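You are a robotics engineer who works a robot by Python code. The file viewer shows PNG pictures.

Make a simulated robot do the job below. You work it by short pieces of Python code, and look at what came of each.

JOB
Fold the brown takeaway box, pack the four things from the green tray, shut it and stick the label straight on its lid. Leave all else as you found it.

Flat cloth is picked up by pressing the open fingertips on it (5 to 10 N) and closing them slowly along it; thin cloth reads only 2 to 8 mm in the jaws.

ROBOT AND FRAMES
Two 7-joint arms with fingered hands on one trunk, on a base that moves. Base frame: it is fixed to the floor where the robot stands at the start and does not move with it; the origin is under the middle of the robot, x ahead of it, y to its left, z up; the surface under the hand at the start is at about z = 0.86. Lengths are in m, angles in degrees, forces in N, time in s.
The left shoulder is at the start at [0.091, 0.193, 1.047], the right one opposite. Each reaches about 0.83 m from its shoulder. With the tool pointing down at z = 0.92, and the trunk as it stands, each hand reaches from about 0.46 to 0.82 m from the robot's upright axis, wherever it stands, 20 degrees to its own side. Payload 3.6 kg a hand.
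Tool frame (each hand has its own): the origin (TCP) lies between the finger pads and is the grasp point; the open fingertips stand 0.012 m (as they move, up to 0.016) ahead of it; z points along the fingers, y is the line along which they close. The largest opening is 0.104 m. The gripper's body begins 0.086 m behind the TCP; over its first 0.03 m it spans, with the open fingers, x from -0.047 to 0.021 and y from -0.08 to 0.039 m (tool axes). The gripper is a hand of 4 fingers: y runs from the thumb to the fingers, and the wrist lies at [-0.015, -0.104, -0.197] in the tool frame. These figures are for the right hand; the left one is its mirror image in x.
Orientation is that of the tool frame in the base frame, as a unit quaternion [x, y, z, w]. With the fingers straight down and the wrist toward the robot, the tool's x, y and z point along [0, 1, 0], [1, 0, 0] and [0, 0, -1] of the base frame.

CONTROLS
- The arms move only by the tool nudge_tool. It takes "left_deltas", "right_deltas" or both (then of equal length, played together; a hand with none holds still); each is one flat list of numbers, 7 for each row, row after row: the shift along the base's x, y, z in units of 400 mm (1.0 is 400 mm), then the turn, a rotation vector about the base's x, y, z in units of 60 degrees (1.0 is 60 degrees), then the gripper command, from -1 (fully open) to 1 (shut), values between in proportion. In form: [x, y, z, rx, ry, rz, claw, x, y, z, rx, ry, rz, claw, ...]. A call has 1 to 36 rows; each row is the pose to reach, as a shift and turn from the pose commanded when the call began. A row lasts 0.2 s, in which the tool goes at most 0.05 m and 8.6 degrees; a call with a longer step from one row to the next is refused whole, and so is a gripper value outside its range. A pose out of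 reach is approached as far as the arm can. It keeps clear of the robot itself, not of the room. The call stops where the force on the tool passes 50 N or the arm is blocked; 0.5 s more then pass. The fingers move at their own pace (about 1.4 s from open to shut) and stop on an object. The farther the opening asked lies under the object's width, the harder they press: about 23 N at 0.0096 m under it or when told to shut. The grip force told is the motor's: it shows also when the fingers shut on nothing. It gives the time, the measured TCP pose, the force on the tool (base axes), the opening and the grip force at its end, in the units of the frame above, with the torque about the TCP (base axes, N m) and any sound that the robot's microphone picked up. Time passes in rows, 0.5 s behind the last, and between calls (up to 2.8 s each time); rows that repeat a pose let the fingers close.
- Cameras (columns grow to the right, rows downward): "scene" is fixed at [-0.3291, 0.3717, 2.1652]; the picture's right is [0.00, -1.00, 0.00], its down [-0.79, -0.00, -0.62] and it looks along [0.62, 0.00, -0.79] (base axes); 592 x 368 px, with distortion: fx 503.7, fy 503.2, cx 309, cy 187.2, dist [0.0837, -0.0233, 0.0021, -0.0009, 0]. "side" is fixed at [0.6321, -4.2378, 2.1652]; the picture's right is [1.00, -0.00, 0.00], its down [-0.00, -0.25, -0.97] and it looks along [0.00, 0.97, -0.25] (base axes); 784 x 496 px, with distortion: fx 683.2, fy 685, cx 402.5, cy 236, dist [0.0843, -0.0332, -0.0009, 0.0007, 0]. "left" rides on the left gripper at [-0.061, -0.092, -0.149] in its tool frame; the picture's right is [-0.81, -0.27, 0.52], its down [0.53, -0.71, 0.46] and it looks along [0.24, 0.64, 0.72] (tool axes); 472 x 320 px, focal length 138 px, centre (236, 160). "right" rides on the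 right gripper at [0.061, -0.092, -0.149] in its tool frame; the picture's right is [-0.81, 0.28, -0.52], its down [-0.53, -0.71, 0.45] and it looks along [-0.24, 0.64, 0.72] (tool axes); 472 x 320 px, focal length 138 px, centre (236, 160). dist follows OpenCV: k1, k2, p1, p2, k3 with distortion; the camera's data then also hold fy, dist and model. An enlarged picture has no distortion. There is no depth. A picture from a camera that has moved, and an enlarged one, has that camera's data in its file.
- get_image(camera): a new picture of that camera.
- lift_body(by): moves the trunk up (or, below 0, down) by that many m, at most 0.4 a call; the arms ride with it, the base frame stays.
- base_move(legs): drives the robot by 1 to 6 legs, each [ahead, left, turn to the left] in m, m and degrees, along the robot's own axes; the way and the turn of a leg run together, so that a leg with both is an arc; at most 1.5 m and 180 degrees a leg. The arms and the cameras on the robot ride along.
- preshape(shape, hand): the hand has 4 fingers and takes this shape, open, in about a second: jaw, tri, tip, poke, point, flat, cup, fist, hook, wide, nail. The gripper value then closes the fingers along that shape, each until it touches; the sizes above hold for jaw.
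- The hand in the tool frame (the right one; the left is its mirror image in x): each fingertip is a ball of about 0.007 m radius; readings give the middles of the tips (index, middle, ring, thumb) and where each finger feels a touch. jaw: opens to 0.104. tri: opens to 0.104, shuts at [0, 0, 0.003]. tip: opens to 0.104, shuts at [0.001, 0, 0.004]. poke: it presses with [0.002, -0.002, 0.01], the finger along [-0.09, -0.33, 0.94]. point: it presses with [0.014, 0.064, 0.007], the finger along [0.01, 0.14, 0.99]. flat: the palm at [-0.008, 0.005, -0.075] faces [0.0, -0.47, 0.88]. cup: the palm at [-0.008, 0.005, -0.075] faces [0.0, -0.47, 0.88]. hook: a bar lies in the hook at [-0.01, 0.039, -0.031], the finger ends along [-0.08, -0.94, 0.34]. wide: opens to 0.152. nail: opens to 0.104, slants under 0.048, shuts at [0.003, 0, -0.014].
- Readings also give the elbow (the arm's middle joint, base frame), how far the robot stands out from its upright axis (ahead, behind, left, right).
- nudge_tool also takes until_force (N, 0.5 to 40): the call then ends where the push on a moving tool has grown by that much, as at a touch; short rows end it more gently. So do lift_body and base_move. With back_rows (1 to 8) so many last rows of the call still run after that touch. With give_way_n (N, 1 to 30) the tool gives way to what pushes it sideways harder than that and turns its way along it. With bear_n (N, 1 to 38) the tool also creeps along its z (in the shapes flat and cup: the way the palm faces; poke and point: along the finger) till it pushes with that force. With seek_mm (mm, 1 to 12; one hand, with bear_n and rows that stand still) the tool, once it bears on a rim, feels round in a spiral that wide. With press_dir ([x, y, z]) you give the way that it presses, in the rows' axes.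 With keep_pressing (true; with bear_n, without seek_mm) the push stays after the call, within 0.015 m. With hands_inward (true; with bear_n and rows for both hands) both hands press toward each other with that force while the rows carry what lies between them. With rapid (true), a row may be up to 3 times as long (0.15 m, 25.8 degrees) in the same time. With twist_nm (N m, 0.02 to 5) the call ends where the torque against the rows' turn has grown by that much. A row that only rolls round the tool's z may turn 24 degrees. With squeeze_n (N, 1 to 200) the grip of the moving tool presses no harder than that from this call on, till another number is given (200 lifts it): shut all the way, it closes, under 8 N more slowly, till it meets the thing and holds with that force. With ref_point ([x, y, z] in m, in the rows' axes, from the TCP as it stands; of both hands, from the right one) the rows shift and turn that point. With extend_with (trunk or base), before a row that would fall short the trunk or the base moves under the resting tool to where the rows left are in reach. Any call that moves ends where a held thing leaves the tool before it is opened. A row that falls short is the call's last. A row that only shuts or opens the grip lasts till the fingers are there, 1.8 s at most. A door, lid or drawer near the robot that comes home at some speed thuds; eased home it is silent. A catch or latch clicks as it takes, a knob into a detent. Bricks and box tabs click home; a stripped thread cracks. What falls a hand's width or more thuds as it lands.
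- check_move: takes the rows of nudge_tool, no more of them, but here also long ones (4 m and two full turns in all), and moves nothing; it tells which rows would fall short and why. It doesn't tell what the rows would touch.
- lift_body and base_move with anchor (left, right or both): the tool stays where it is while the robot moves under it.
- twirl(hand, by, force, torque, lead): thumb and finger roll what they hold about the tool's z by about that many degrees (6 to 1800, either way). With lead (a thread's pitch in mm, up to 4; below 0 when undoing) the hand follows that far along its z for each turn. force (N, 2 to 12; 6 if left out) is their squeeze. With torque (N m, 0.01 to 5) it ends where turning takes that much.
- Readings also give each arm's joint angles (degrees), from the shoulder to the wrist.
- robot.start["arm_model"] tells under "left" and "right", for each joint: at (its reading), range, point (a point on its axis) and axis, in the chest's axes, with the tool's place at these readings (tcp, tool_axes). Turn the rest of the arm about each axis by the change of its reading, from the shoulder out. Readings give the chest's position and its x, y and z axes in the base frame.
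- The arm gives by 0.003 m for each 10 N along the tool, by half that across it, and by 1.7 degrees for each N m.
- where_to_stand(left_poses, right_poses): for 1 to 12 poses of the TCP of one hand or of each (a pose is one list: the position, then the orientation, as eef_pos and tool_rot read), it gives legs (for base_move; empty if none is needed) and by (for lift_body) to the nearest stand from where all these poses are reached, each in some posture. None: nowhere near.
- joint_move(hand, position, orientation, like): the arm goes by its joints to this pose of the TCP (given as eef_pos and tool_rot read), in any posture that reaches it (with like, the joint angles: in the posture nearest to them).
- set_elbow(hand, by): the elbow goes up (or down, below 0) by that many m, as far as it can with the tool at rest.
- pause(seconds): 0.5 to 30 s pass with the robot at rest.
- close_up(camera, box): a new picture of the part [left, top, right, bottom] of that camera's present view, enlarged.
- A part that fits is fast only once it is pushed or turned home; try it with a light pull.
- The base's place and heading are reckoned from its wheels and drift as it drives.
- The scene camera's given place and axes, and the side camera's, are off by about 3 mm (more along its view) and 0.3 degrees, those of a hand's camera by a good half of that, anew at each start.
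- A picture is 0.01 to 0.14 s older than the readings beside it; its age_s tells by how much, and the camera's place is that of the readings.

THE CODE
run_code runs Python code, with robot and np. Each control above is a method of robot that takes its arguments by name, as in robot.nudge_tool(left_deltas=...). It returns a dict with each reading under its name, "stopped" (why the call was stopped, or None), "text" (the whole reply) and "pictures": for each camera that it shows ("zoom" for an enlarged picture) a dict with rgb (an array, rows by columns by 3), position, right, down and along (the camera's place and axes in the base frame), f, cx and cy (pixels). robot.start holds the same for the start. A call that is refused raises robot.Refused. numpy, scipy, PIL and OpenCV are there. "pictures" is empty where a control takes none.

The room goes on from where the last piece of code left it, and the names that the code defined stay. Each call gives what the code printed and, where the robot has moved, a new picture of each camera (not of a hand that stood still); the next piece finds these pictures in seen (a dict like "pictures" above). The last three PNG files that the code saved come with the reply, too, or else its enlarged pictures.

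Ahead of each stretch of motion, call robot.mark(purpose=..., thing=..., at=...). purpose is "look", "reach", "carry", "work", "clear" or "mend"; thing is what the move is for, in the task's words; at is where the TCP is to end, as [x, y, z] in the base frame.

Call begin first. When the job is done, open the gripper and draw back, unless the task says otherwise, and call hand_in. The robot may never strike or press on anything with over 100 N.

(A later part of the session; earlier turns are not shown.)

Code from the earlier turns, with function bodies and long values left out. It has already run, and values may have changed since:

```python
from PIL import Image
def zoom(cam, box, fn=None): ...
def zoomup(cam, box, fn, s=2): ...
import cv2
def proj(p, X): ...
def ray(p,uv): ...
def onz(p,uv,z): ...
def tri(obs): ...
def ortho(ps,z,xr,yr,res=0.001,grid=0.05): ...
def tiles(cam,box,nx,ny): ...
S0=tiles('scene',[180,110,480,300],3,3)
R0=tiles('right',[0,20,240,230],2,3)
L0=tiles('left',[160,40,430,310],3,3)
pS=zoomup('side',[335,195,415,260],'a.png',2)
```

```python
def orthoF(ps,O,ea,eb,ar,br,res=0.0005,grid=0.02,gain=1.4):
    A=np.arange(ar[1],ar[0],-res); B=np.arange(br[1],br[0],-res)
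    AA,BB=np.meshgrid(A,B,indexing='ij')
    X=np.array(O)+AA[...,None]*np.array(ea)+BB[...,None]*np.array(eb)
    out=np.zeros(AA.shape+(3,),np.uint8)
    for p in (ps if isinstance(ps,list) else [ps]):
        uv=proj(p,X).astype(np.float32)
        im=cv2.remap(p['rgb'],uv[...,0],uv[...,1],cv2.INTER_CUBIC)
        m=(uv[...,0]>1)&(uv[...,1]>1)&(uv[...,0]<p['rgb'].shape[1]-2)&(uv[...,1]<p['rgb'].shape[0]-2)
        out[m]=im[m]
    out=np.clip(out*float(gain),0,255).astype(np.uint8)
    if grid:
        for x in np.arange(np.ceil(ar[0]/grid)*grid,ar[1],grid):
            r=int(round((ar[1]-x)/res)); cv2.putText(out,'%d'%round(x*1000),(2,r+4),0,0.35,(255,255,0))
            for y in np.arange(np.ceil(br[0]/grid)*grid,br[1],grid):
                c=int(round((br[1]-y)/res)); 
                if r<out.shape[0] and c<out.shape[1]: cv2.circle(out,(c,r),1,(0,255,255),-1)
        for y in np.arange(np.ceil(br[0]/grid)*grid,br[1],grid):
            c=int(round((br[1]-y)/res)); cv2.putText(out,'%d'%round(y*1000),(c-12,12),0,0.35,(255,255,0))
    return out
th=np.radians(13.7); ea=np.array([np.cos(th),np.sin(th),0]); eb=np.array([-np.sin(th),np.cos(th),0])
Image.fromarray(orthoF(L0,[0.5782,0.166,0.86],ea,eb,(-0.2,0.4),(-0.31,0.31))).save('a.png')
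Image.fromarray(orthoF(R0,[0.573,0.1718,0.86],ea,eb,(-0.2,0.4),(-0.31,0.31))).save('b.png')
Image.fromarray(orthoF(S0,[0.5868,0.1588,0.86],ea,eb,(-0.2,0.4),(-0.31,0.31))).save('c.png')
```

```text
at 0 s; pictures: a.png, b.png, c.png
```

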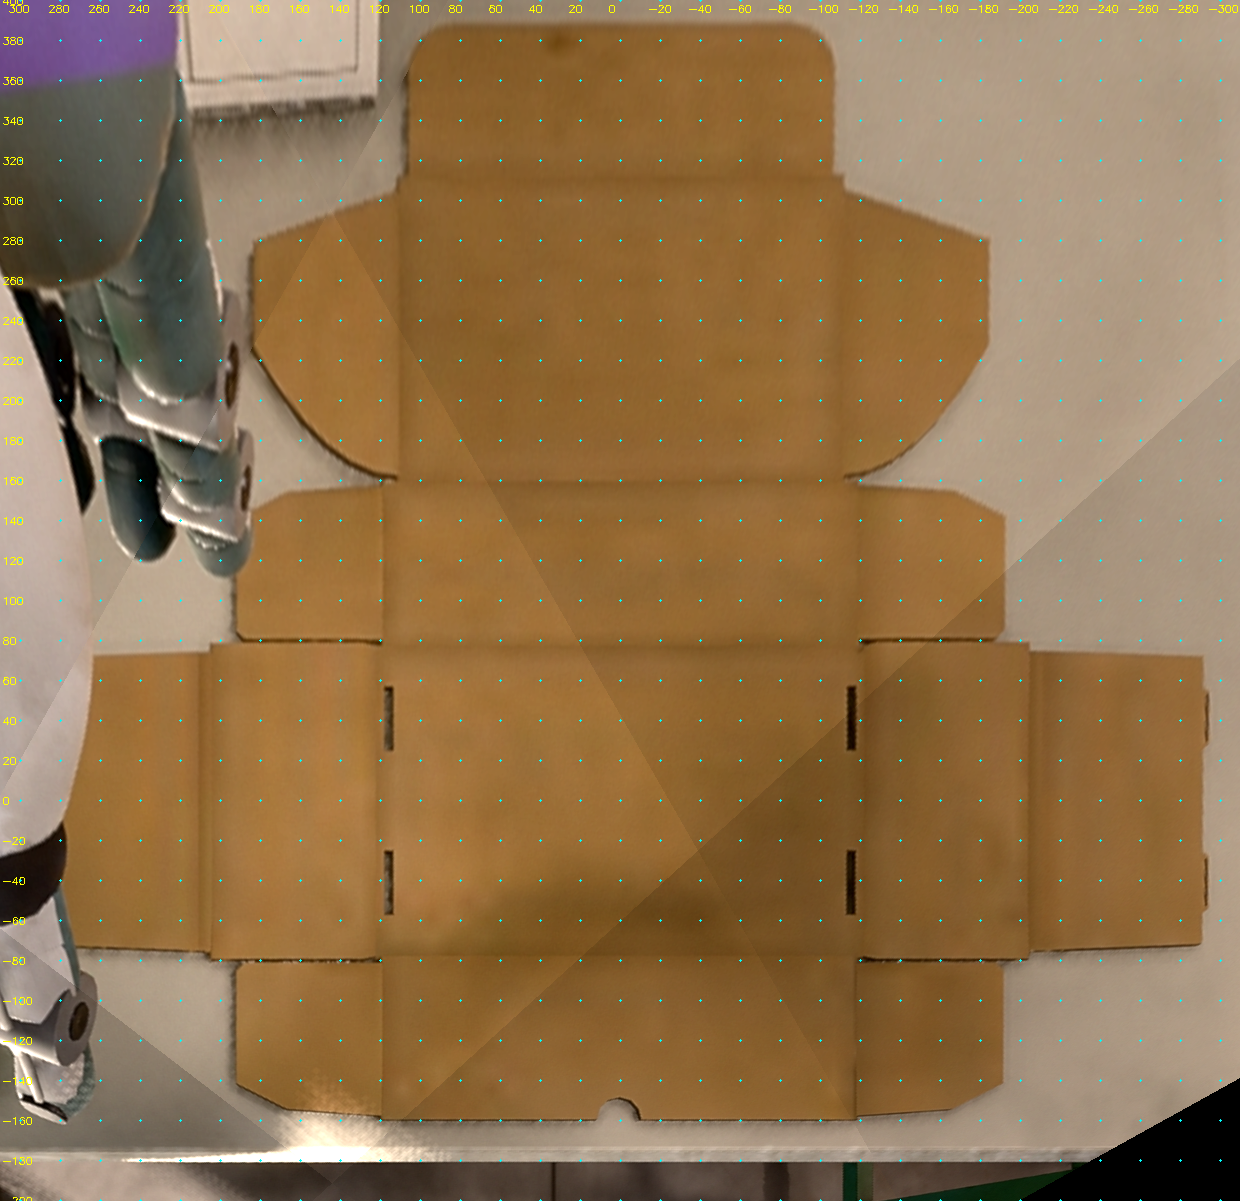

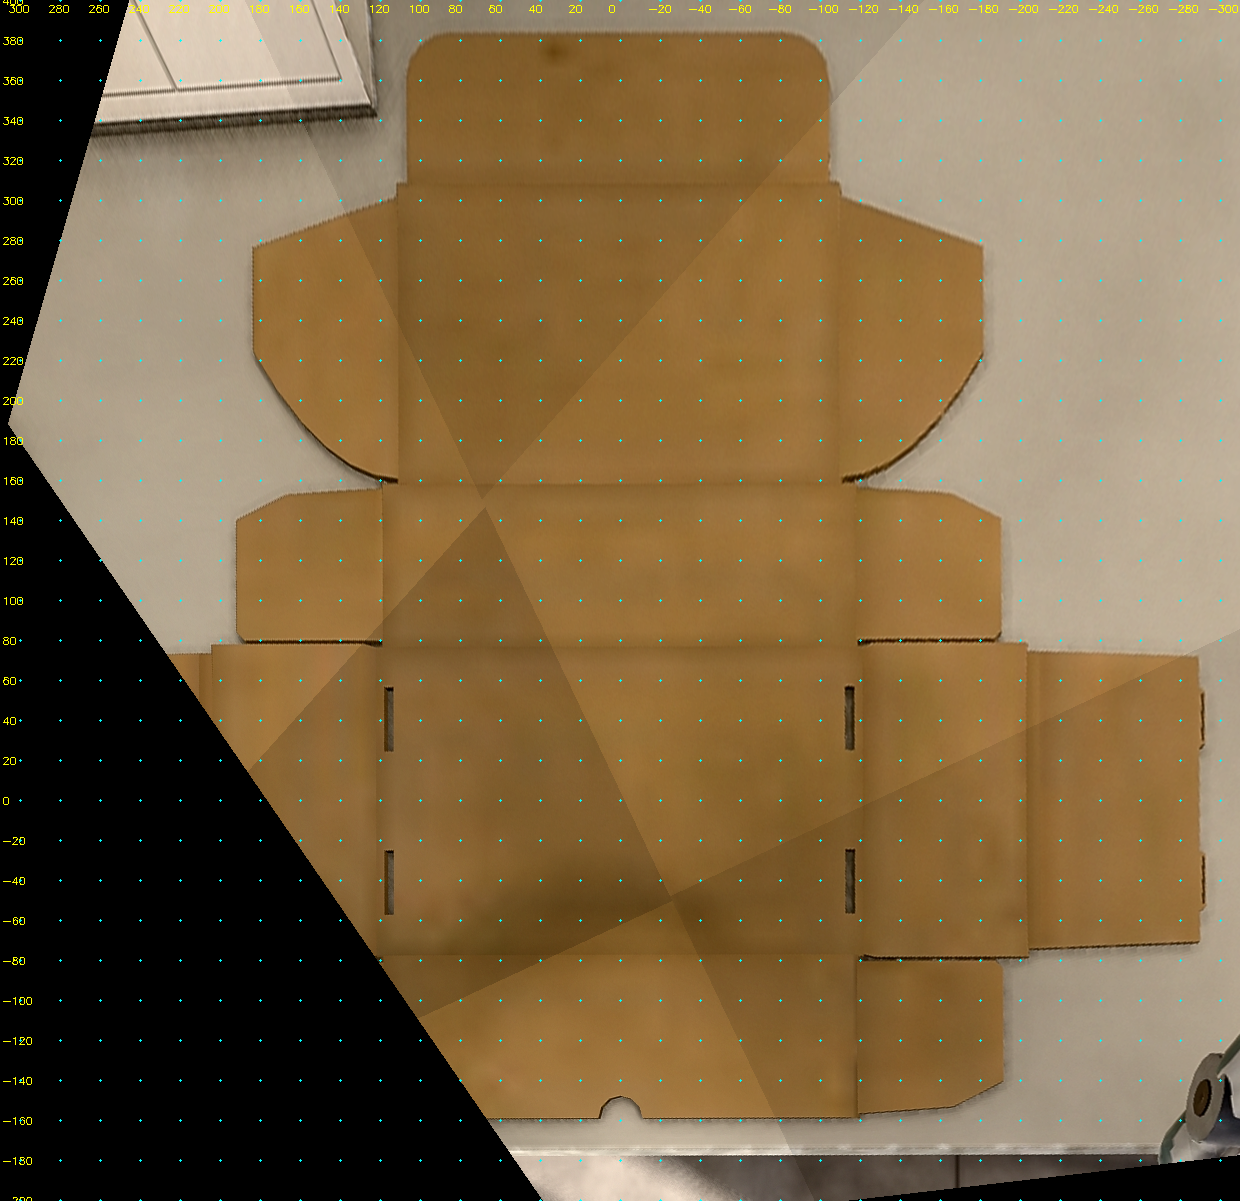

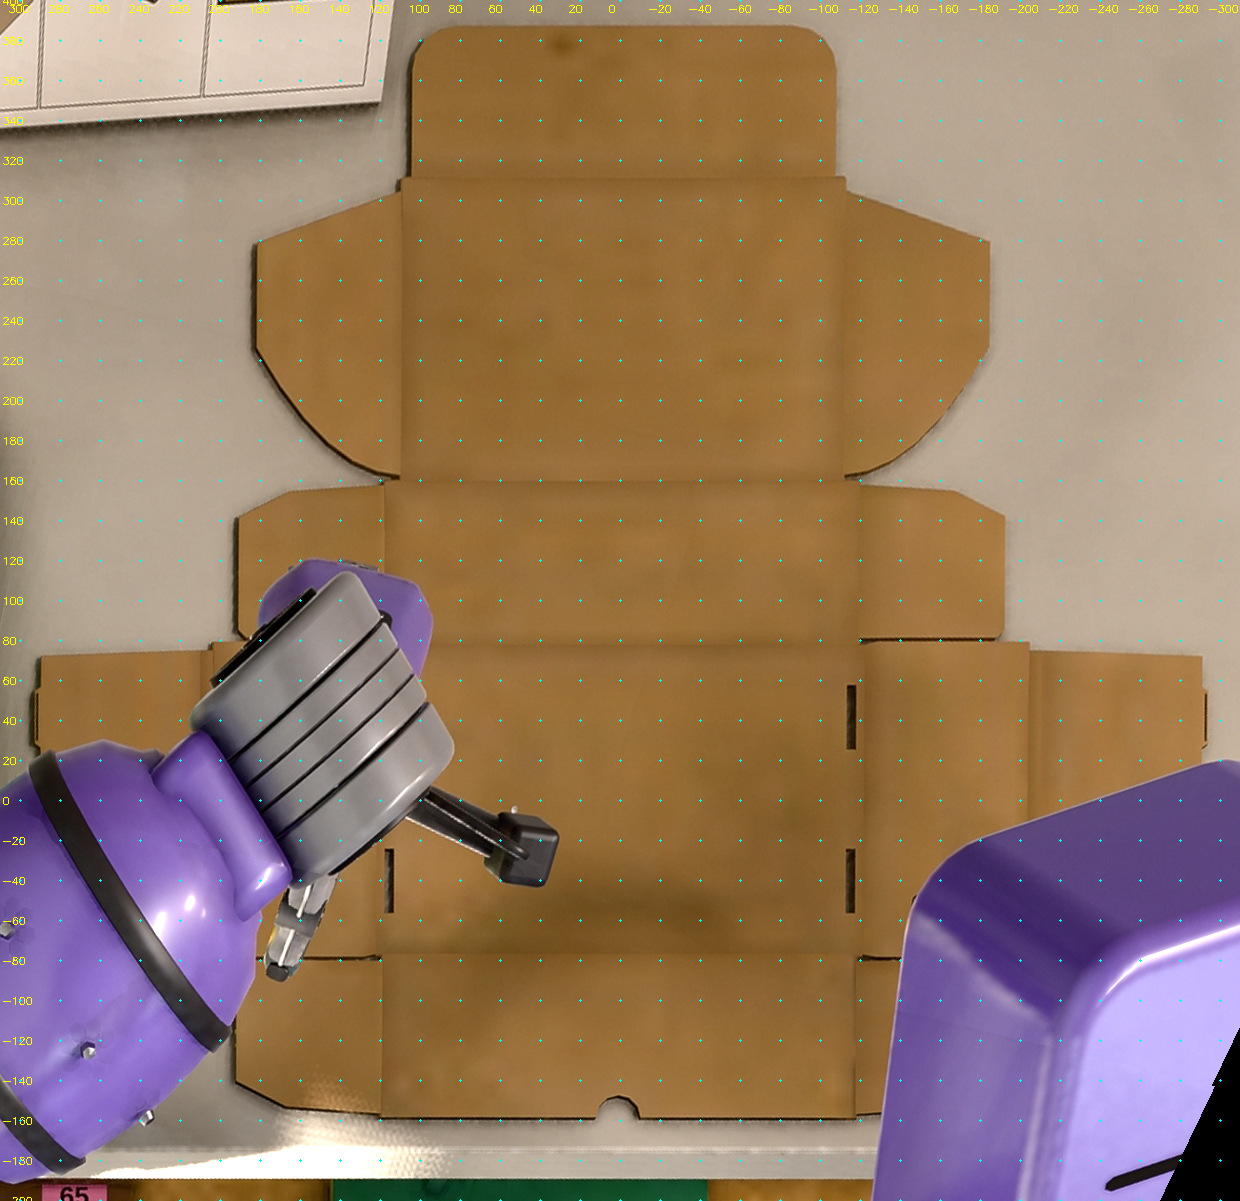

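```python
src = r'''
import numpy as np, cv2
from PIL import Image
from scipy.spatial.transform import Rotation as Rot, Slerp
def unit(v): v=np.array(v,float); return v/np.linalg.norm(v)
def rotv(ax,deg): return Rot.from_rotvec(unit(ax)*np.radians(deg)).as_matrix()
def T4(R=np.eye(3),p=(0,0,0)):
    T=np.eye(4); T[:3,:3]=R; T[:3,3]=p; return T
def hinge(pt,ax,deg):
    R=rotv(ax,deg); pt=np.array(pt,float); return T4(R,pt-R@pt)
def app(T,P): return np.asarray(P,float)@T[:3,:3].T+T[:3,3]
# ---- blank, mm; a = away, b = left, z up, mid-plane z=0
def _m(P): return [(a,-b) for a,b in P]
_ear=[(80,118.5),(80,187),(84,191.5),(141,191.5),(154.5,166),(157,118.5)]
_flap=[(162,111),(164,124),(171,138),(184,153),(203,169),(226,183),(279,183),(304,111)]
_out=[(-79,121),(-79,204),(79,204),(79,121)]
_str=[(-75,204),(-75,211),(75,211),(75,204)]
_inn=[(-75,211),(-72,290),(-55,290),(-54,293.5),(-27,293.5),(-26,290),(26,290),(27,293.5),(54,293.5),(55,290),(72,290),(75,211)]
PAN={ # name: parent, hinge point, axis, polygon
'base':(None,None,None,[(-77.5,-121),(-77.5,121),(77.5,121),(77.5,-121)]),
'F':('base',(-77.5,0),(0,1,0),[(-77.5,-118.5),(-77.5,118.5),(-159,118.5),(-159,10),(-152,7),(-149,0),(-152,-7),(-159,-10),(-159,-118.5)]),
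'B':('base',(77.5,0),(0,-1,0),[(77.5,-118.5),(77.5,118.5),(159,118.5),(159,-118.5)]),
'FL':('F',(0,118.5),(1,0,0),[(-a,b) for a,b in _ear]),
'FR':('F',(0,-118.5),(-1,0,0),[(-a,-b) for a,b in _ear]),
'BL':('B',(0,118.5),(1,0,0),_ear),
'BR':('B',(0,-118.5),(-1,0,0),_m(_ear)),
'lid':('B',(159,0),(0,-1,0),[(159,-111),(159,111),(311,111),(311,-111)]),
'lL':('lid',(0,111),(1,0,0),_flap),
'lR':('lid',(0,-111),(-1,0,0),_m(_flap)),
'lF':('lid',(311,0),(0,-1,0),[(311,106),(367,106),(377,103),(384,96),(387,86),(387,-86),(384,-96),(377,-103),(367,-106),(311,-106)]),
'oL':('base',(0,121),(1,0,0),_out),'sL':('oL',(0,204),(1,0,0),_str),'iL':('sL',(0,211),(1,0,0),_inn),
'oR':('base',(0,-121),(-1,0,0),_m(_out)),'sR':('oR',(0,-204),(-1,0,0),_m(_str)),'iR':('sR',(0,-211),(-1,0,0),_m(_inn)),
}
SLOTS=[[(sa*25,sb*113),(sa*56.5,sb*113),(sa*56.5,sb*117.5),(sa*25,sb*117.5)] for sa in(1,-1) for sb in (1,-1)]
def panelT(TB,ang):
    o={}
    for n,(par,pt,ax,poly) in PAN.items():
        o[n]=TB if par is None else o[par]@hinge((pt[0]/1e3,pt[1]/1e3,0),ax,ang.get(n,0))
    return o
def ppt(TB,ang,n,a,b,z=0): return app(panelT(TB,ang)[n],np.array([a,b,z])/1e3)
def polys(TB,ang):
    Ts=panelT(TB,ang)
    return {n:app(Ts[n],np.c_[np.array(PAN[n][3])/1e3,np.zeros(len(PAN[n][3]))]) for n in PAN}
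def polydist(P,poly):
    # P Nx3 in panel frame (m), poly Mx2
    A=poly; B=np.roll(poly,-1,0); Q=P[:,None,:2]
    t=np.clip(((Q-A)*(B-A)).sum(-1)/((B-A)**2).sum(-1),0,1)
    d=np.linalg.norm(Q-(A+t[...,None]*(B-A)),axis=-1).min(1)
    x=P[:,0:1];y=P[:,1:2]
    with np.errstate(divide='ignore',invalid='ignore'):
        c=((A[:,1]>y)!=(B[:,1]>y))&(x<(B[:,0]-A[:,0])*(y-A[:,1])/(B[:,1]-A[:,1])+A[:,0])
    d=np.where(c.sum(1)%2==1,0,d)
    return np.hypot(d,P[:,2])
def boxdist(TB,ang,C,r):
    Ts=panelT(TB,ang); o={}
    for n in PAN:
        o[n]=polydist(app(np.linalg.inv(Ts[n]),C),np.array(PAN[n][3])/1e3)-r-0.001
    return o
'''
open('lib1.py','w').write(src); exec(src)
AM=robot.start['arm_model']
def fk(h,q,chest):
    m=AM[h]; T=np.eye(4); pts=[];axs=[]
    for i in range(7):
        pts.append(app(chest@T,m['point'][i])); axs.append((chest@T)[:3,:3]@np.array(m['axis'][i]))
        T=T@hinge(m['point'][i],m['axis'][i],q[i]-m['at'][i])
    Tt=T4(np.array(m['tool_axes']).T,m['tcp'])
    return chest@T@Tt,np.array(pts),np.array(axs)
def chestT(r): return T4(np.array(r['chest axes']).T,r['chest position'])
st=robot.start
for h in('left','right'):
    T,pts,axs=fk(h,st[h+'_joint angles'],chestT(st)); print(T[:3,3],st[h+'_eef_pos'],pts[3],st[h+'_elbow'],pts[5],np.linalg.norm(pts[3]-pts[1]),np.linalg.norm(pts[5]-pts[3]))
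S1=tiles('scene',[140,60,592,330],5,3)
im=orthoF(S1,[0.5868,0.1588,0.86],ea,eb,(-0.25,0.55),(-0.8,0.75),res=0.001,grid=0.05); Image.fromarray(im).save('a.png')
```

```text
[0.38934888 0.32162294 1.07566646] [0.3921, 0.3231, 1.0761] [0.09569971 0.49544652 1.12259414] [0.0974, 0.4978, 1.1212] [0.28515701 0.33640841 1.27302046] 0.3133915517052903 0.28950865586461316
[ 0.48814549 -0.07151152  1.05610368] [0.4907, -0.0703, 1.0575] [ 0.36652412 -0.33063768  1.09868539] [0.3669, -0.3315, 1.0997] [ 0.38337711 -0.08644045  1.25319958] 0.3134130211376215 0.2894666559418545
Traceback (most recent call last):
  File "code8", line 74, in <module>
    S1=tiles('scene',[140,60,592,330],5,3)
  File "code4", line 50, in tiles
    o.append(zoom(cam,[max(0,int(l+i*w-3)),max(0,int(t+j*h-3)),int(l+(i+1)*w+3),int(t+(j+1)*h+3)]))
             ~~~~^^^^^^^^^^^^^^^^^^^^^^^^^^^^^^^^^^^^^^^^^^^^^^^^^^^^^^^^^^^^^^^^^^^^^^^^^^^^^^^^^
  File "code1", line 5, in zoom
    r = robot.close_up(camera=cam, box=box)
Refused: 595 is not a number from 0 to 592
at 0 s; pictures: 050_zoom.png, 051_zoom.png, 052_zoom.png
```

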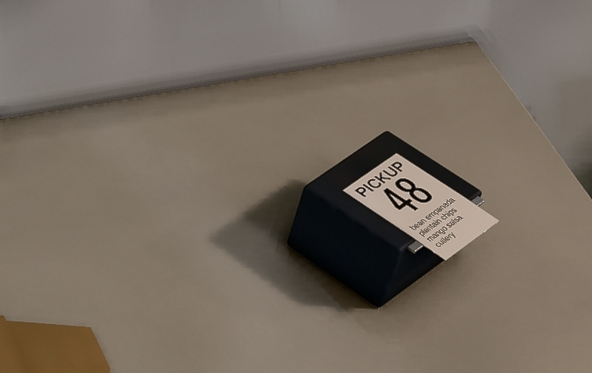

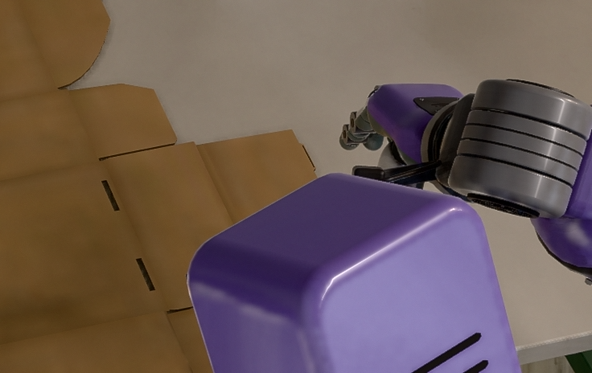

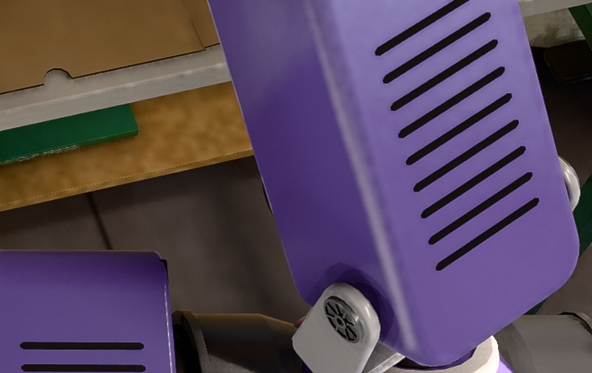

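```python
SZ={'scene':(592,368),'side':(784,496),'left':(472,320),'right':(472,320)}
def tiles(cam,box,nx,ny):
    l,t,r,b=box; w=(r-l)/nx; h=(b-t)/ny; o=[]; W,H=SZ[cam]
    for i in range(nx):
        for j in range(ny):
            o.append(zoom(cam,[max(0,int(l+i*w-3)),max(0,int(t+j*h-3)),min(W,int(l+(i+1)*w+3)),min(H,int(t+(j+1)*h+3))]))
    return o
S1=tiles('scene',[140,60,592,330],5,4)
im=orthoF(S1,[0.5868,0.1588,0.86],ea,eb,(-0.25,0.55),(-0.8,0.75),res=0.001,grid=0.05); Image.fromarray(im).save('a.png')
```

```text
at 0 s; pictures: a.png
```

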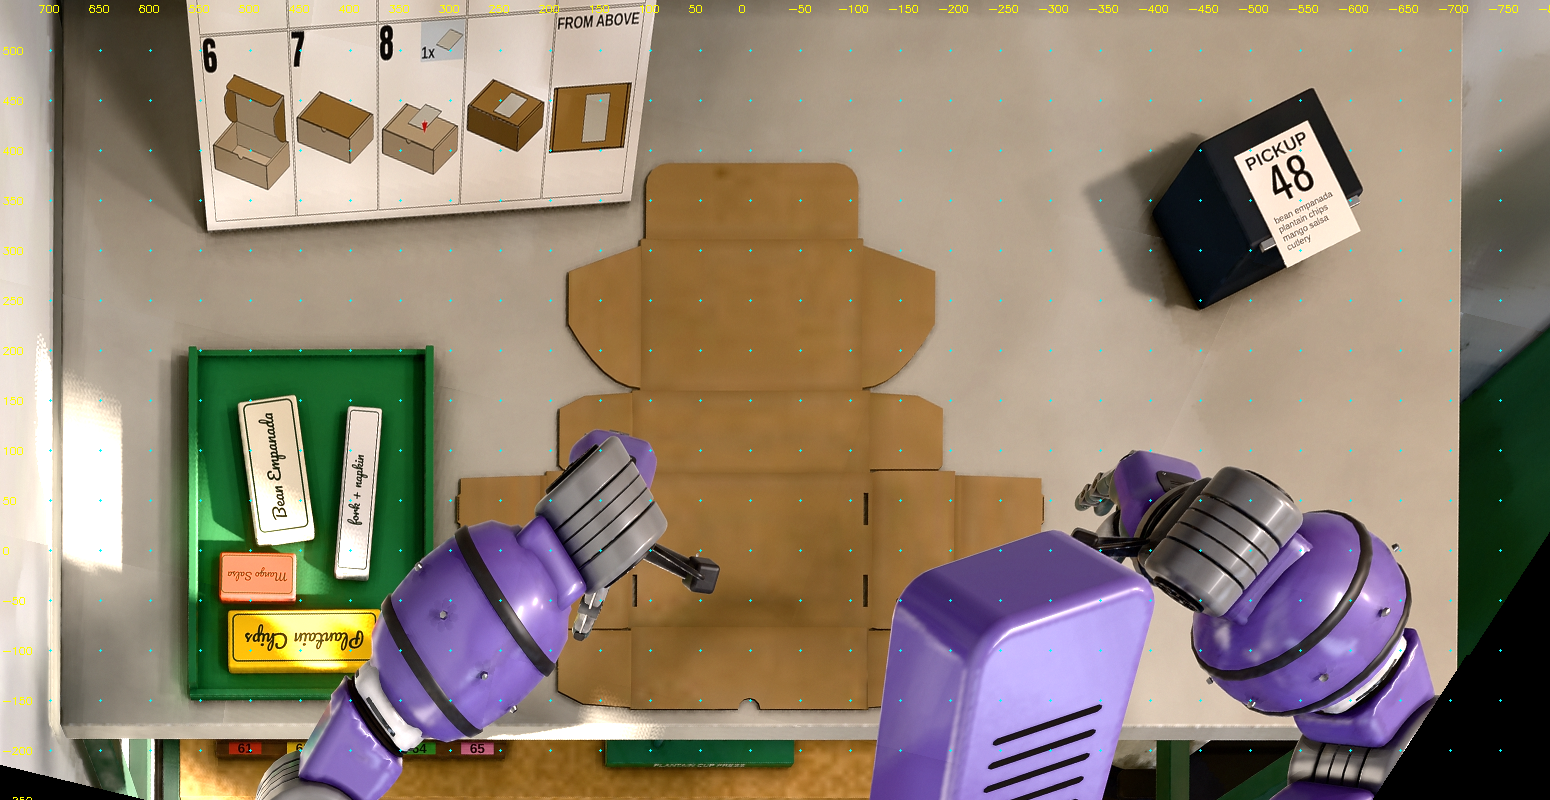

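```python
def toolT(r,h): return T4(Rot.from_quat(r[h+'_tool_rot']).as_matrix(),r[h+'_eef_pos'])
def tips(r,h): return app(toolT(r,h),r[h+'_fingertips'])
def show_tips(p,r,fn,s=2,rad=0.007):
    im=cv2.resize(p['rgb'],None,fx=s,fy=s,interpolation=cv2.INTER_CUBIC); im=np.clip(im*1.5,0,255).astype(np.uint8)
    for h in('left','right'):
        for X in tips(r,h):
            u=proj(p,X); zz=(X-p['position'])@p['along']
            if zz>0: cv2.circle(im,tuple(np.round((u+0.5)*s-0.5).astype(int).tolist()),int(round(rad/zz*p['f']*s)),(0,255,0),1)
    Image.fromarray(im).save(fn)
pR=zoom('right',[195,125,285,255]); show_tips(pR,st,'a.png',3)
pL=zoom('left',[190,125,280,255]); show_tips(pL,st,'b.png',3)
show_tips(pS,st,'c.png',2)
```

```text
at 0 s; pictures: a.png, b.png, c.png
```

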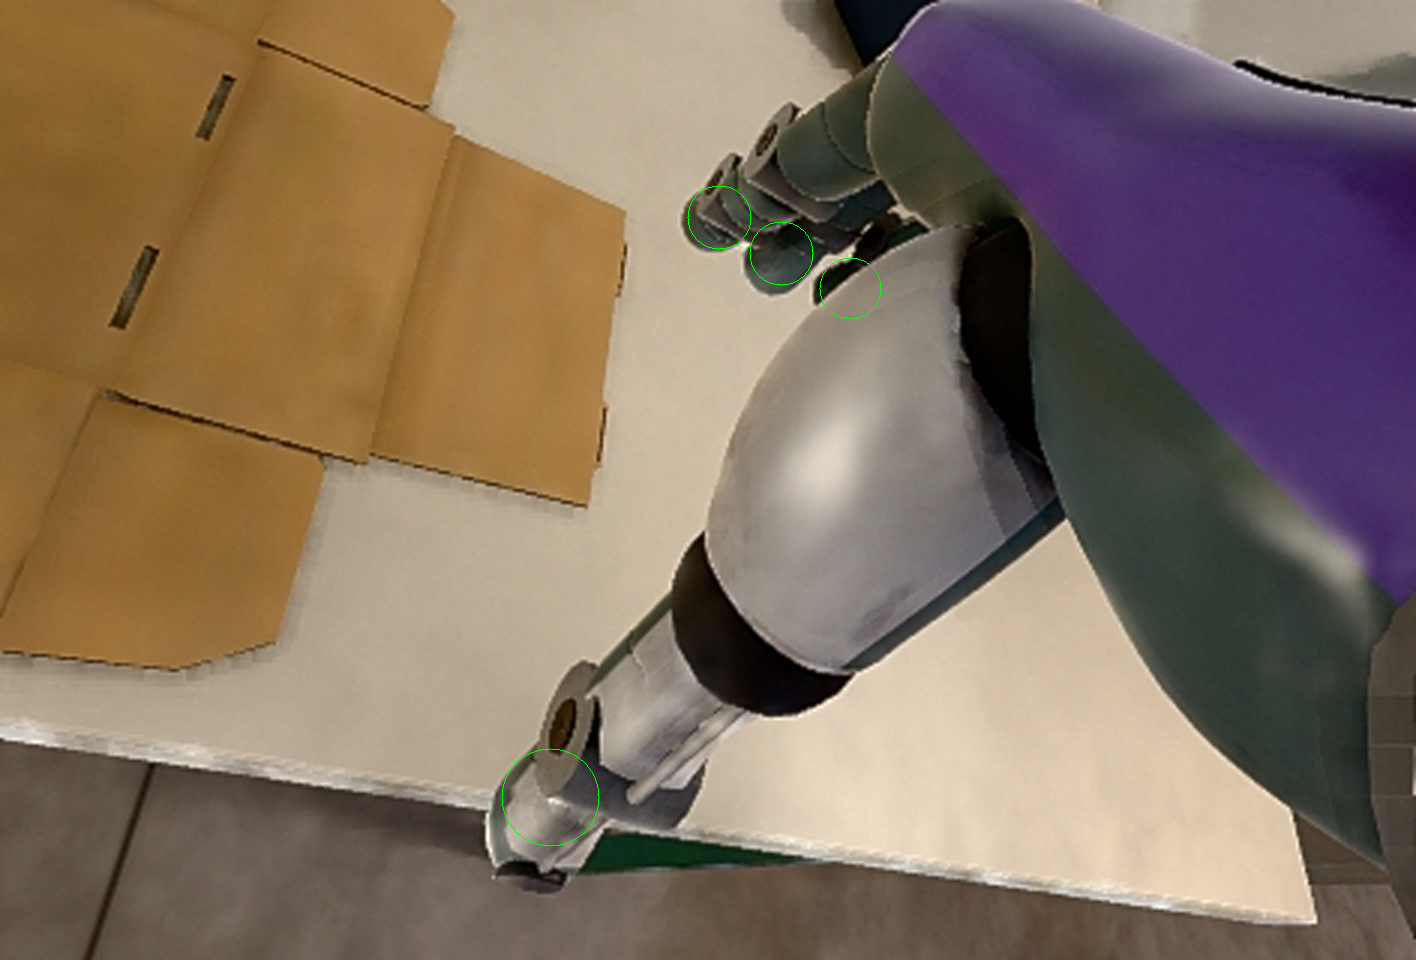

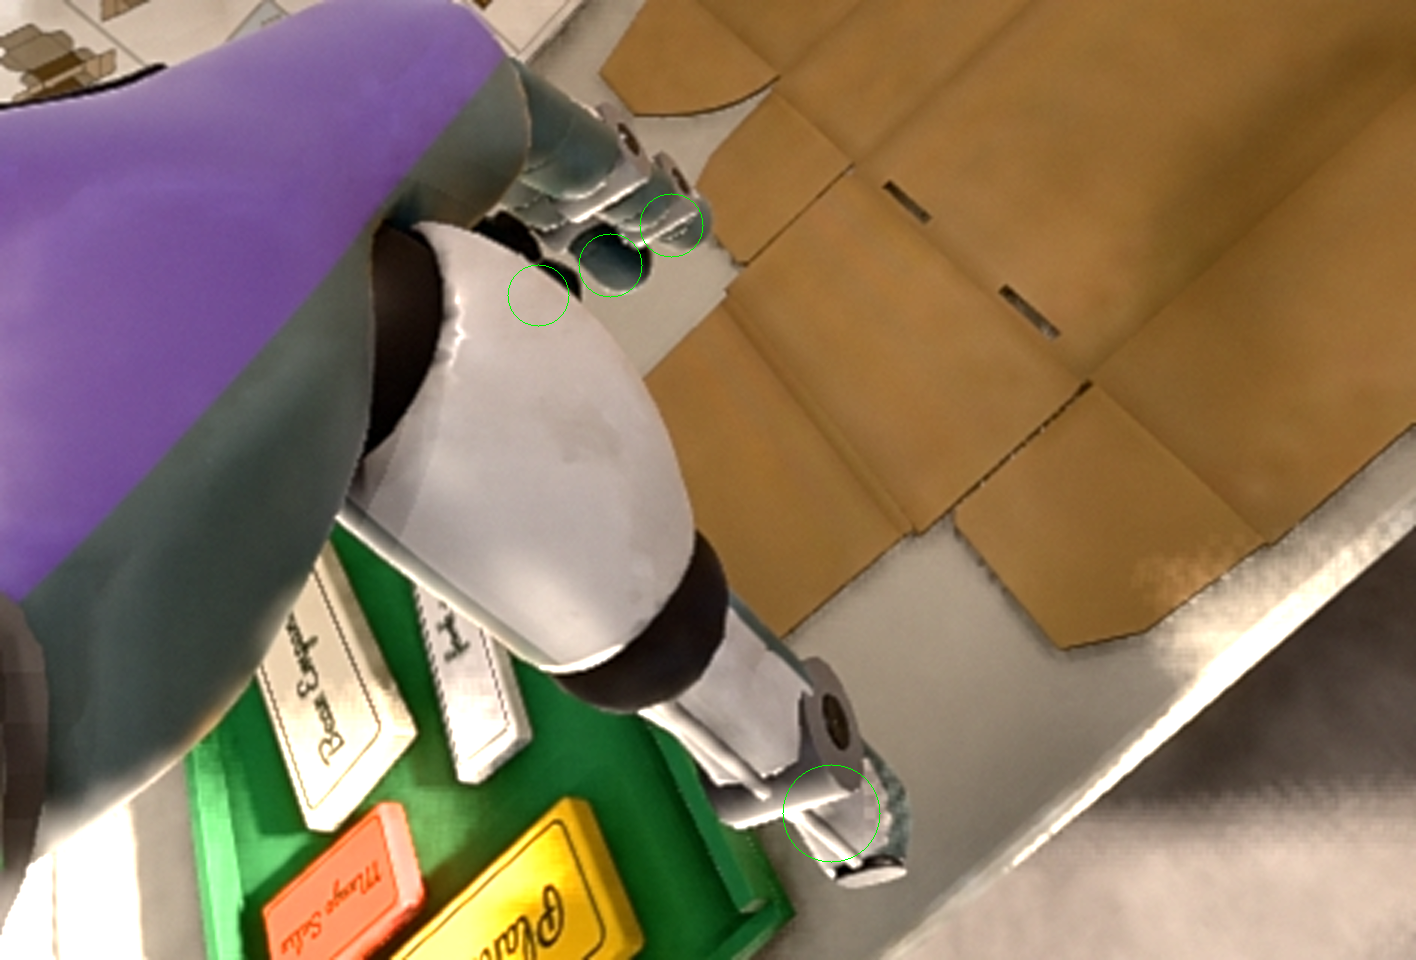

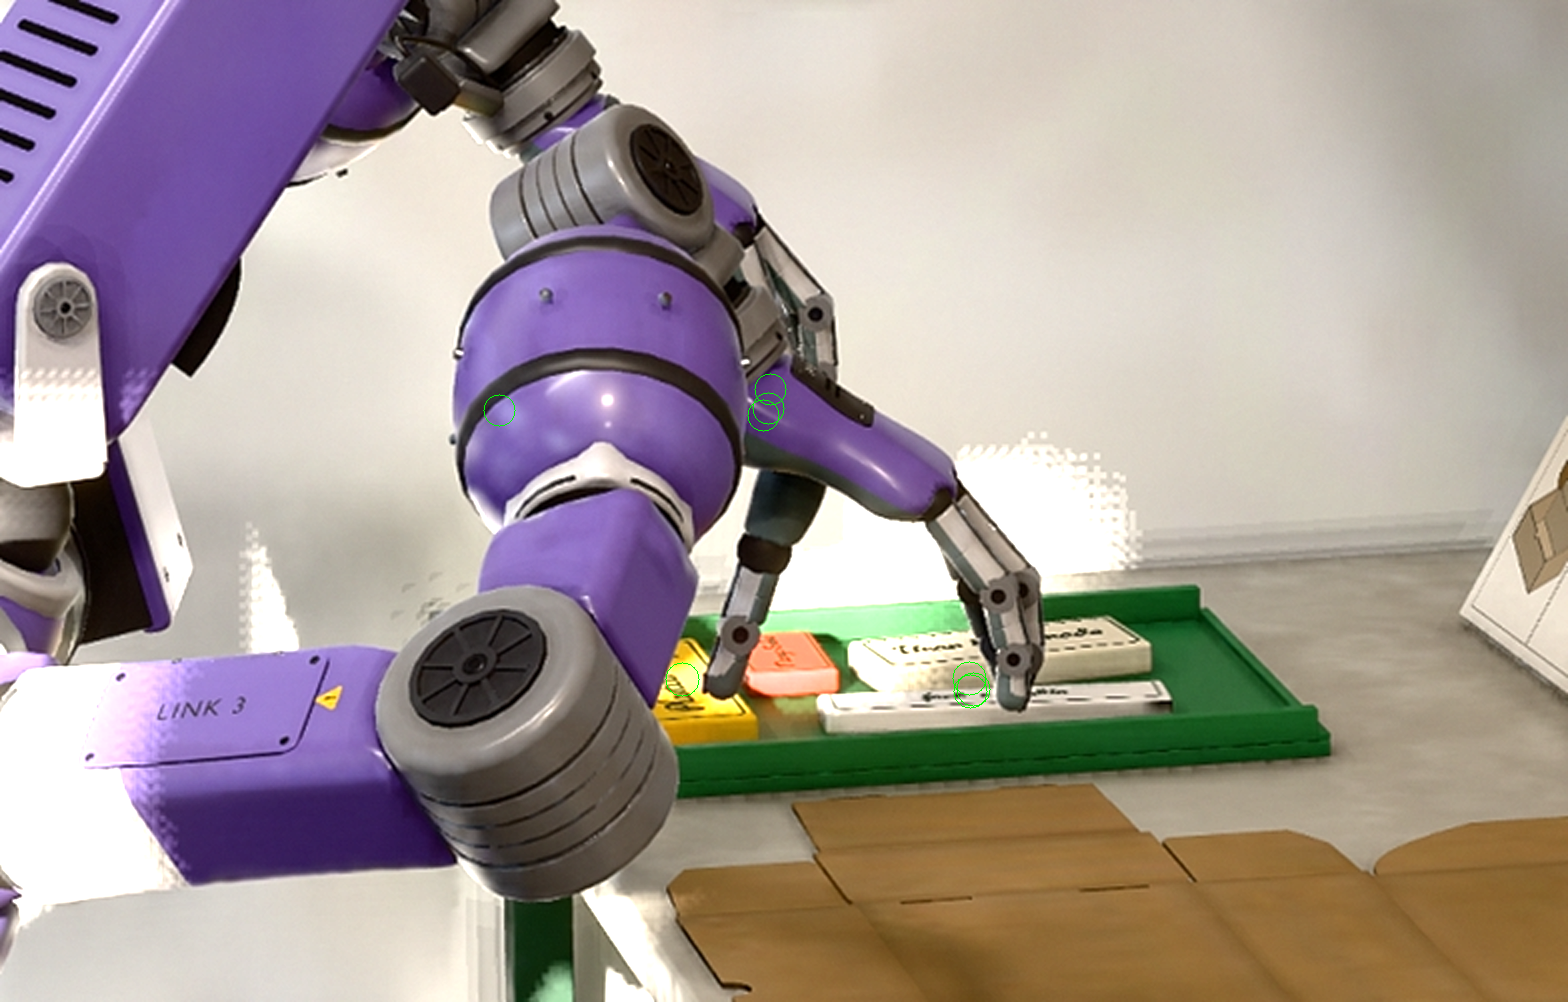

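```python
from scipy.optimize import least_squares
CAL={c:np.zeros(6) for c in SZ}
def cor(p,cam,c=None):
    c=CAL[cam] if c is None else c
    R=np.array([p['right'],p['down'],p['along']]).T
    U,_,Vt=np.linalg.svd(R); R=U@Vt
    R2=R@Rot.from_rotvec(c[3:]).as_matrix()
    q=dict(p); q['position']=np.array(p['position'])+R@c[:3]; q['right'],q['down'],q['along']=R2.T
    return q
def oX(O,c,r): return np.array(O)+(0.4-r*0.0005)*ea+(0.31-c*0.0005)*eb
OL=[0.5782,0.166,0.86];OR=[0.573,0.1718,0.86];OS=[0.5868,0.1588,0.86]
OBS=[] # cam, pic(no rgb), uv, key, sigma(px)
def nor(p): return {k:v for k,v in p.items() if k!='rgb'}
def addo(cam,p,O,d):
    for k,(c,r) in d.items():
        X=oX(O,c,r); OBS.append((cam,nor(p),proj(p,X),k,0.0004/np.linalg.norm(X-p['position'])*p['f']))
addo('left',L0[0],OL,dict(sBL=(389,718.5),sBR=(851.5,718),sFL=(389,882.5),sFR=(851.5,882.5),fL=(254,240),fR=(989,239),iBR=(1202.5,657),iFR=(1202,943),n=(620,1098.5),oBR=(1029,643.5),oFR=(1029,958),oBL=(211,644),oFL=(211,959)))
addo('right',R0[0],OR,dict(sBL=(389,719),sBR=(849.5,718),sFL=(389,882),sFR=(850,881),fL=(253.5,246),fR=(982.5,246),iBR=(1198.5,657),iFR=(1199,942),n=(620,1096.5),oBR=(1027,644),oFR=(1028,957),oBL=(212,645)))
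addo('scene',S0[0],OS,dict(sBR=(851.5,717),sFL=(389,880.5),sFR=(850.5,881),fL=(257,243),fR=(990,241),iBR=(1202,656),iBL=(41,657),n=(619,1096),oBR=(1029,642.5),oBL=(213,643.5)))
def up(uv,s): return (np.array(uv,float)+0.5)/s-0.5
p=zoom('side',[360,235,460,280])
for k,uv in dict(sFR=(505,583),sBR=(693,571),sFL=(390,437),sBL=(570,425),fR=(1277,579),fL=(1045,352),iBR=(867,688),iFR=(527,712),iBL=(550,320),iFL=(246,339)).items(): OBS.append(('side',nor(p),up(uv,2),k,0.8))
tR=tips(st,'right'); tL=tips(st,'left')
OBS+= [('right',nor(pR),up((777,261),3),tR[1],1.5),('right',nor(pR),up((713,221),3),tR[0],1.5),('left',nor(pL),up((617,260),3),tL[1],1.5),('left',nor(pL),up((680,220),3),tL[0],1.5),
       ('side',nor(pS),up((1012,695),2),tR[1],1.5),('side',nor(pS),up((722,681),2),tR[3],1.5)]
p=zoom('scene',[455,150,592,240]); OBS+=[('scene',nor(p),up((162,277),2),tR[0],1.5),('scene',nor(p),up((211,277),2),tR[1],1.5)]
def mp(k,g):
    sa,sb,fa,fb,ia,ib,na,oa,ob=g
    if k=='n': return np.array([na,0,0])
    sB=1 if k[-1]=='L' else -1
    if k[0]=='f': return np.array([fa,sB*fb,0])
    sA=1 if k[1]=='B' else -1
    a,b={'s':(sa,sb),'i':(ia,ib),'o':(oa,ob)}[k[0]]
    return np.array([sA*a,sB*b,0])
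cams=['scene','side','left','right']
def res(x):
    C={c:x[6*i:6*i+6] for i,c in enumerate(cams)}; TBx=T4(rotv((0,0,1),x[27]),x[24:27]); g=x[28:37]; r=[]
    for cam,p,uv,k,s in OBS:
        X=app(TBx,mp(k,g)) if isinstance(k,str) else k
        r+=list((proj(cor(p,cam,C[cam]),X)-uv)/s)
    for c in cams:
        f=1 if c in('scene','side') else 0.55
        r+=list(C[c]/(f*np.array([.003,.003,.005,.005,.005,.005])))
    return np.array(r)
x0=np.r_[np.zeros(24),0.576,0.169,0.86,13.7,.041,.115,.279,.183,.072,.29,-.149,.079,.204]
sol=least_squares(res,x0,x_scale=np.r_[np.ones(27)*.001,.1,np.ones(9)*.001]); x=sol.x
cov=np.linalg.inv(sol.jac.T@sol.jac)
np.set_printoptions(precision=4,suppress=True,linewidth=150)
print(x[:24].reshape(4,6),x[24:28],np.sqrt(np.diag(cov))[24:28],x[28:],np.sqrt(np.mean(sol.fun**2)))
for i,c in enumerate(cams): CAL[c]=x[6*i:6*i+6].copy()
```

```text
[[ 0.0009 -0.0001  0.0025 -0.005  -0.0061  0.0009]
 [ 0.0015 -0.0004 -0.0003  0.0002 -0.0042 -0.0022]
 [-0.0023  0.0004  0.0017 -0.0015  0.0016  0.0013]
 [ 0.0009 -0.0016  0.0012  0.0004  0.0031  0.0026]] [ 0.5747  0.1694  0.864  13.6592] [0.0006 0.0004 0.0007 0.058 ] [ 0.0404  0.114   0.2755  0.1809  0.0705  0.2869 -0.1468  0.0776  0.2018] 0.538744720805695
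at 0 s; pictures: 075_zoom.png, 076_zoom.png
```

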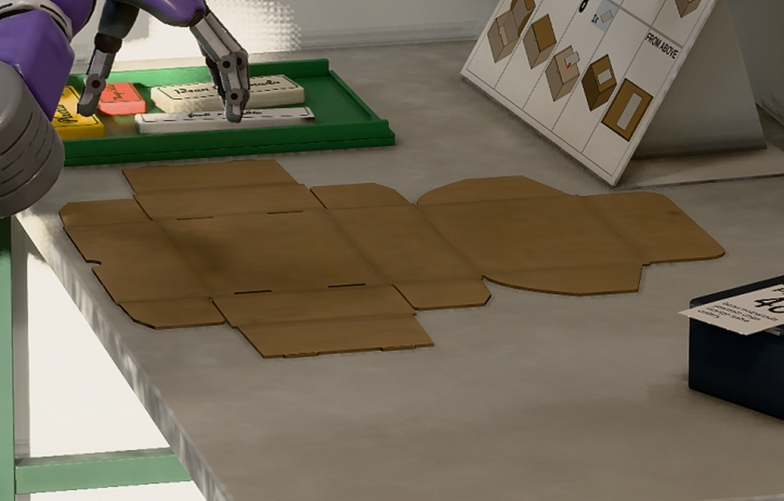

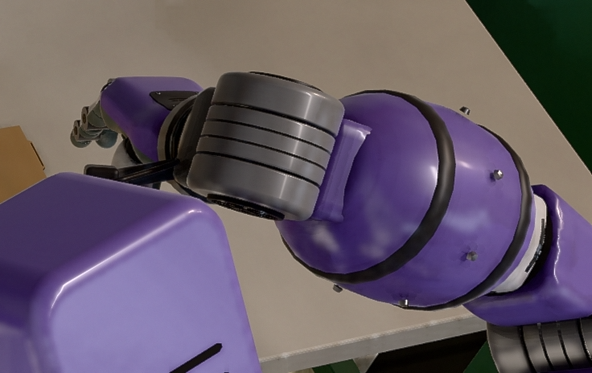

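```python
SC=0.989
PAN={n:(par,None if pt is None else tuple(np.array(pt)*SC),ax,[tuple(np.array(q)*SC) for q in poly]) for n,(par,pt,ax,poly) in PAN.items()}
SLOTS=[np.array(s)*SC for s in SLOTS]
TB0=T4(rotv((0,0,1),13.66),(0.5747,0.1694,0.863))
def Rzy(z,y):
    z=unit(z); y=np.array(y,float); y=unit(y-z*(y@z)); return np.array([np.cross(y,z),y,z]).T
def pose(R,pt,local=(0,0,0)): return T4(R,np.array(pt,float)-R@np.array(local,float))
def p7(T): return list(map(float,np.r_[T[:3,3],Rot.from_matrix(T[:3,:3]).as_quat()]))
def ik(h,T,q0,chest,it=60,w=0.02):
    q=np.array(q0,float); lo,hi=np.array(AM[h]['range']).T
    for k in range(it):
        Tc,pts,axs=fk(h,q,chest)
        e=np.r_[T[:3,3]-Tc[:3,3],0.3*Rot.from_matrix(T[:3,:3]@Tc[:3,:3].T).as_rotvec()]
        if np.linalg.norm(e)<2e-4: break
        J=np.r_[np.cross(axs,Tc[:3,3]-pts).T,0.3*axs.T]
        m=np.minimum(q-lo,hi-q); W=np.diag(np.clip(m/25,0.03,1))
        dq=W@J.T@np.linalg.solve(J@W@J.T+w**2*np.eye(6),e)
        dq=np.degrees(dq); dq*=min(1,12/np.abs(dq).max()); q=np.clip(q+dq,lo+1,hi-1)
    return q,np.linalg.norm(e)
# flat hand: finger direction and palm normal in tool frame
FD=unit([0,.88,.47]); PN=unit([0,-.47,.88])
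def Rflat(fd,pn):
    fd=unit(fd); pn=np.array(pn,float); pn=unit(pn-fd*(pn@fd))
    return np.array([fd,pn,np.cross(fd,pn)]).T@np.array([FD,PN,np.cross(FD,PN)])
FT=np.array([-0.005,0.106,-0.02])
TT=TB0@T4(p=(-0.172,0,-0.001))   # table frame
down=(0,0,-1)
Lp=[pose(Rzy(down,(1,0,0)),(0.165,0,0.012)),pose(Rzy(down,(1,0,0)),(0.03,0,0.012)),pose(rotv((0,1,0),-20)@Rzy(down,(1,0,0)),(0.026,0,0.022)),pose(Rzy(down,(1,0,0)),(-0.02,0,0.012)),pose(Rzy(down,(0,-1,0)),(0.06,0.03,0.012))]
Rp=[pose(Rflat((0,1,-.1),down),(0.18,-0.1,0.012),FT),pose(Rflat((0.2,1,0),down),(0.113,-0.09,0.12),FT),pose(Rflat((0.2,1,0),down),(0.05,-0.09,0.11),FT),pose(Rflat((1,1,0),down),(-0.09,-0.06,-0.02),FT),pose(Rflat((1,1,0),down),(-0.01,-0.06,0.05),FT),pose(Rflat((1,0.3,0),down),(-0.02,-0.19,-0.02),FT),pose(Rzy(down,(0,1,0)),(0.036,-0.118,0.03))]
r=robot.where_to_stand(left_poses=[p7(TT@T) for T in Lp],right_poses=[p7(TT@T) for T in Rp]); print(r['text'])
r=robot.where_to_stand(left_poses=[p7(TT@T) for T in Lp]); print(r['text'])
r=robot.where_to_stand(right_poses=[p7(TT@T) for T in Rp]); print(r['text'])
print(np.linalg.inv(TT)@[0,0,0,1])
```

```text
legs: [[0.15, 0.075, 0.0], [0.0, 0.0, 15.0]]
by: 0.2
legs: [[-0.075, 0.0, 0.0]]
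by: 0.0
legs: [[0.225, 0.225, 0.0]]
by: 0.1
[-0.4264 -0.0289 -0.862   1.    ]
at 0 s; pictures: scene, side
```

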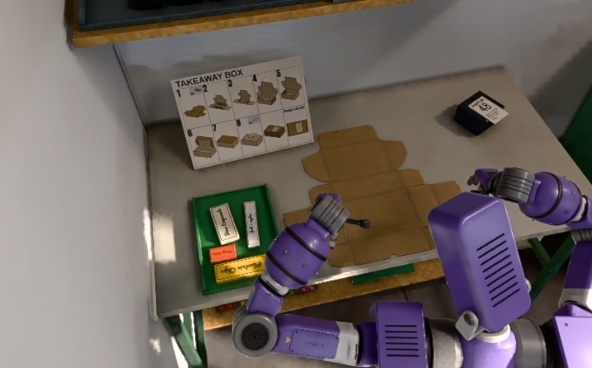

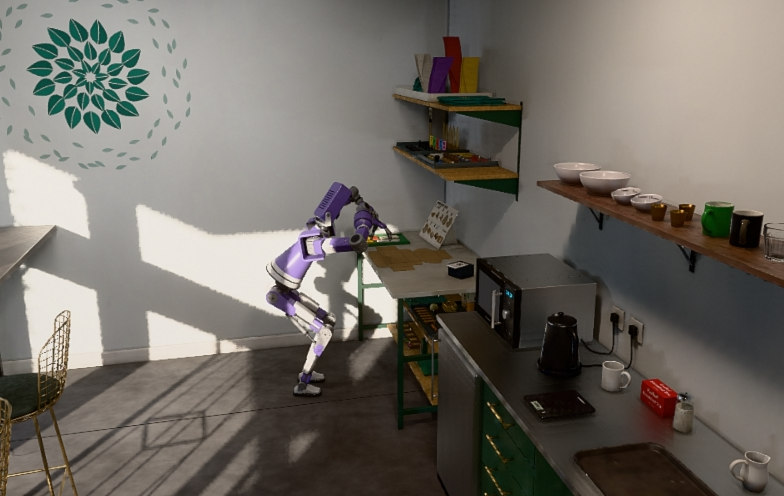

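```python
LAST=dict(robot.start)
def rep(r,hands=('left','right')):
    global LAST; LAST=r
    print('t',r['time_s'],'stopped:',r['stopped'])
    for h in hands:
        T=np.linalg.inv(TT)@toolT(r,h)
        print(h,'T-pos',(T[:3,3]*1000).round(1),'F',np.round(TT[:3,:3].T@np.array(r[h+'_wrist_force']),1),'w',r[h+'_grip_width'],'gf',r[h+'_gripper_force'],'q',r[h+'_joint angles'],'elb',(app(np.linalg.inv(TT),r[h+'_elbow'])*1000).round())
    known=('time_s','left_eef','left_tool','left_wrist','left_ft','left_grip','left_shape','left_fingertips','left_joint','left_elbow','right_eef','right_tool','right_wrist','right_ft','right_grip','right_shape','right_fingertips','right_joint','right_elbow','trunk travel','robot x','stands out','chest ')
    for l in r['text'].split('\n'):
        if not l.startswith(known): print('  |',l)
robot.mark(purpose='reach',thing='flat box blank',at=[0.567,0.167,0.875])
r=robot.lift_body(by=0.16,anchor='both'); rep(r); print(r['text'])
```

```text
t 3.0 stopped: None
left T-pos [ 29.8 192.2 212.6] F [-0.7  0.8 -0.6] w 0.1038 gf 0.0 q [32.4, 70.2, 21.0, 136.7, 70.9, -95.6, 37.2] elb [-211.  424.  248.]
right T-pos [  32.6 -213.2  193.6] F [ 1.5  0.1 -0.1] w 0.1034 gf 0.0 q [107.6, 36.9, -71.2, 121.7, -125.0, 98.6, -104.0] elb [-192. -455.  312.]
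time_s: 3.0
left_eef_pos: [0.3911, 0.3226, 1.0746]
left_tool_rot: [0.707, 0.707, -0.001, -0.001]
left_wrist_force: [-0.9, 0.6, -0.6]
left_ft_torque: [0.0, -0.02, 0.02]
left_grip_width: 0.1038
left_gripper_force: 0.0
left_shape: jaw
left_fingertips: [[-0.0061, 0.0583, 0.0029], [0.0111, 0.0596, 0.0038], [0.0282, 0.0599, -0.0007], [0.0009, -0.0591, 0.0022]]
left_joint angles: [32.4, 70.2, 21.0, 136.7, 70.9, -95.6, 37.2]
left_elbow: [0.1021, 0.4908, 1.1099]
right_eef_pos: [0.4896, -0.0707, 1.0556]
right_tool_rot: [0.707, 0.707, 0.0, 0.0]
right_wrist_force: [1.4, 0.4, -0.1]
right_ft_torque: [-0.02, -0.01, 0.02]
right_grip_width: 0.1034
right_gripper_force: 0.0
right_shape: jaw
right_fingertips: [[0.0059, 0.0579, 0.0036], [-0.0109, 0.0596, 0.0038], [-0.0278, 0.059, 0.0002], [0.0002, -0.0591, 0.0022]]
right_joint angles: [107.6, 36.9, -71.2, 121.7, -125.0, 98.6, -104.0]
right_elbow: [0.3282, -0.3587, 1.1739]
trunk travel left (down, up): [-0.435, 0.101]
robot x, y, heading: [0.0008, 0.0, 0.1]
stands out: [0.566, 0.26, 0.566, 0.427]
chest position: [0.0442, 0.0004, 1.2098]
chest axes: [[0.9048, 0.0, -0.4258], [0.0, 1.0, 0.0], [0.4258, 0.0, 0.9048]]
at 3 s; pictures: scene, side
```

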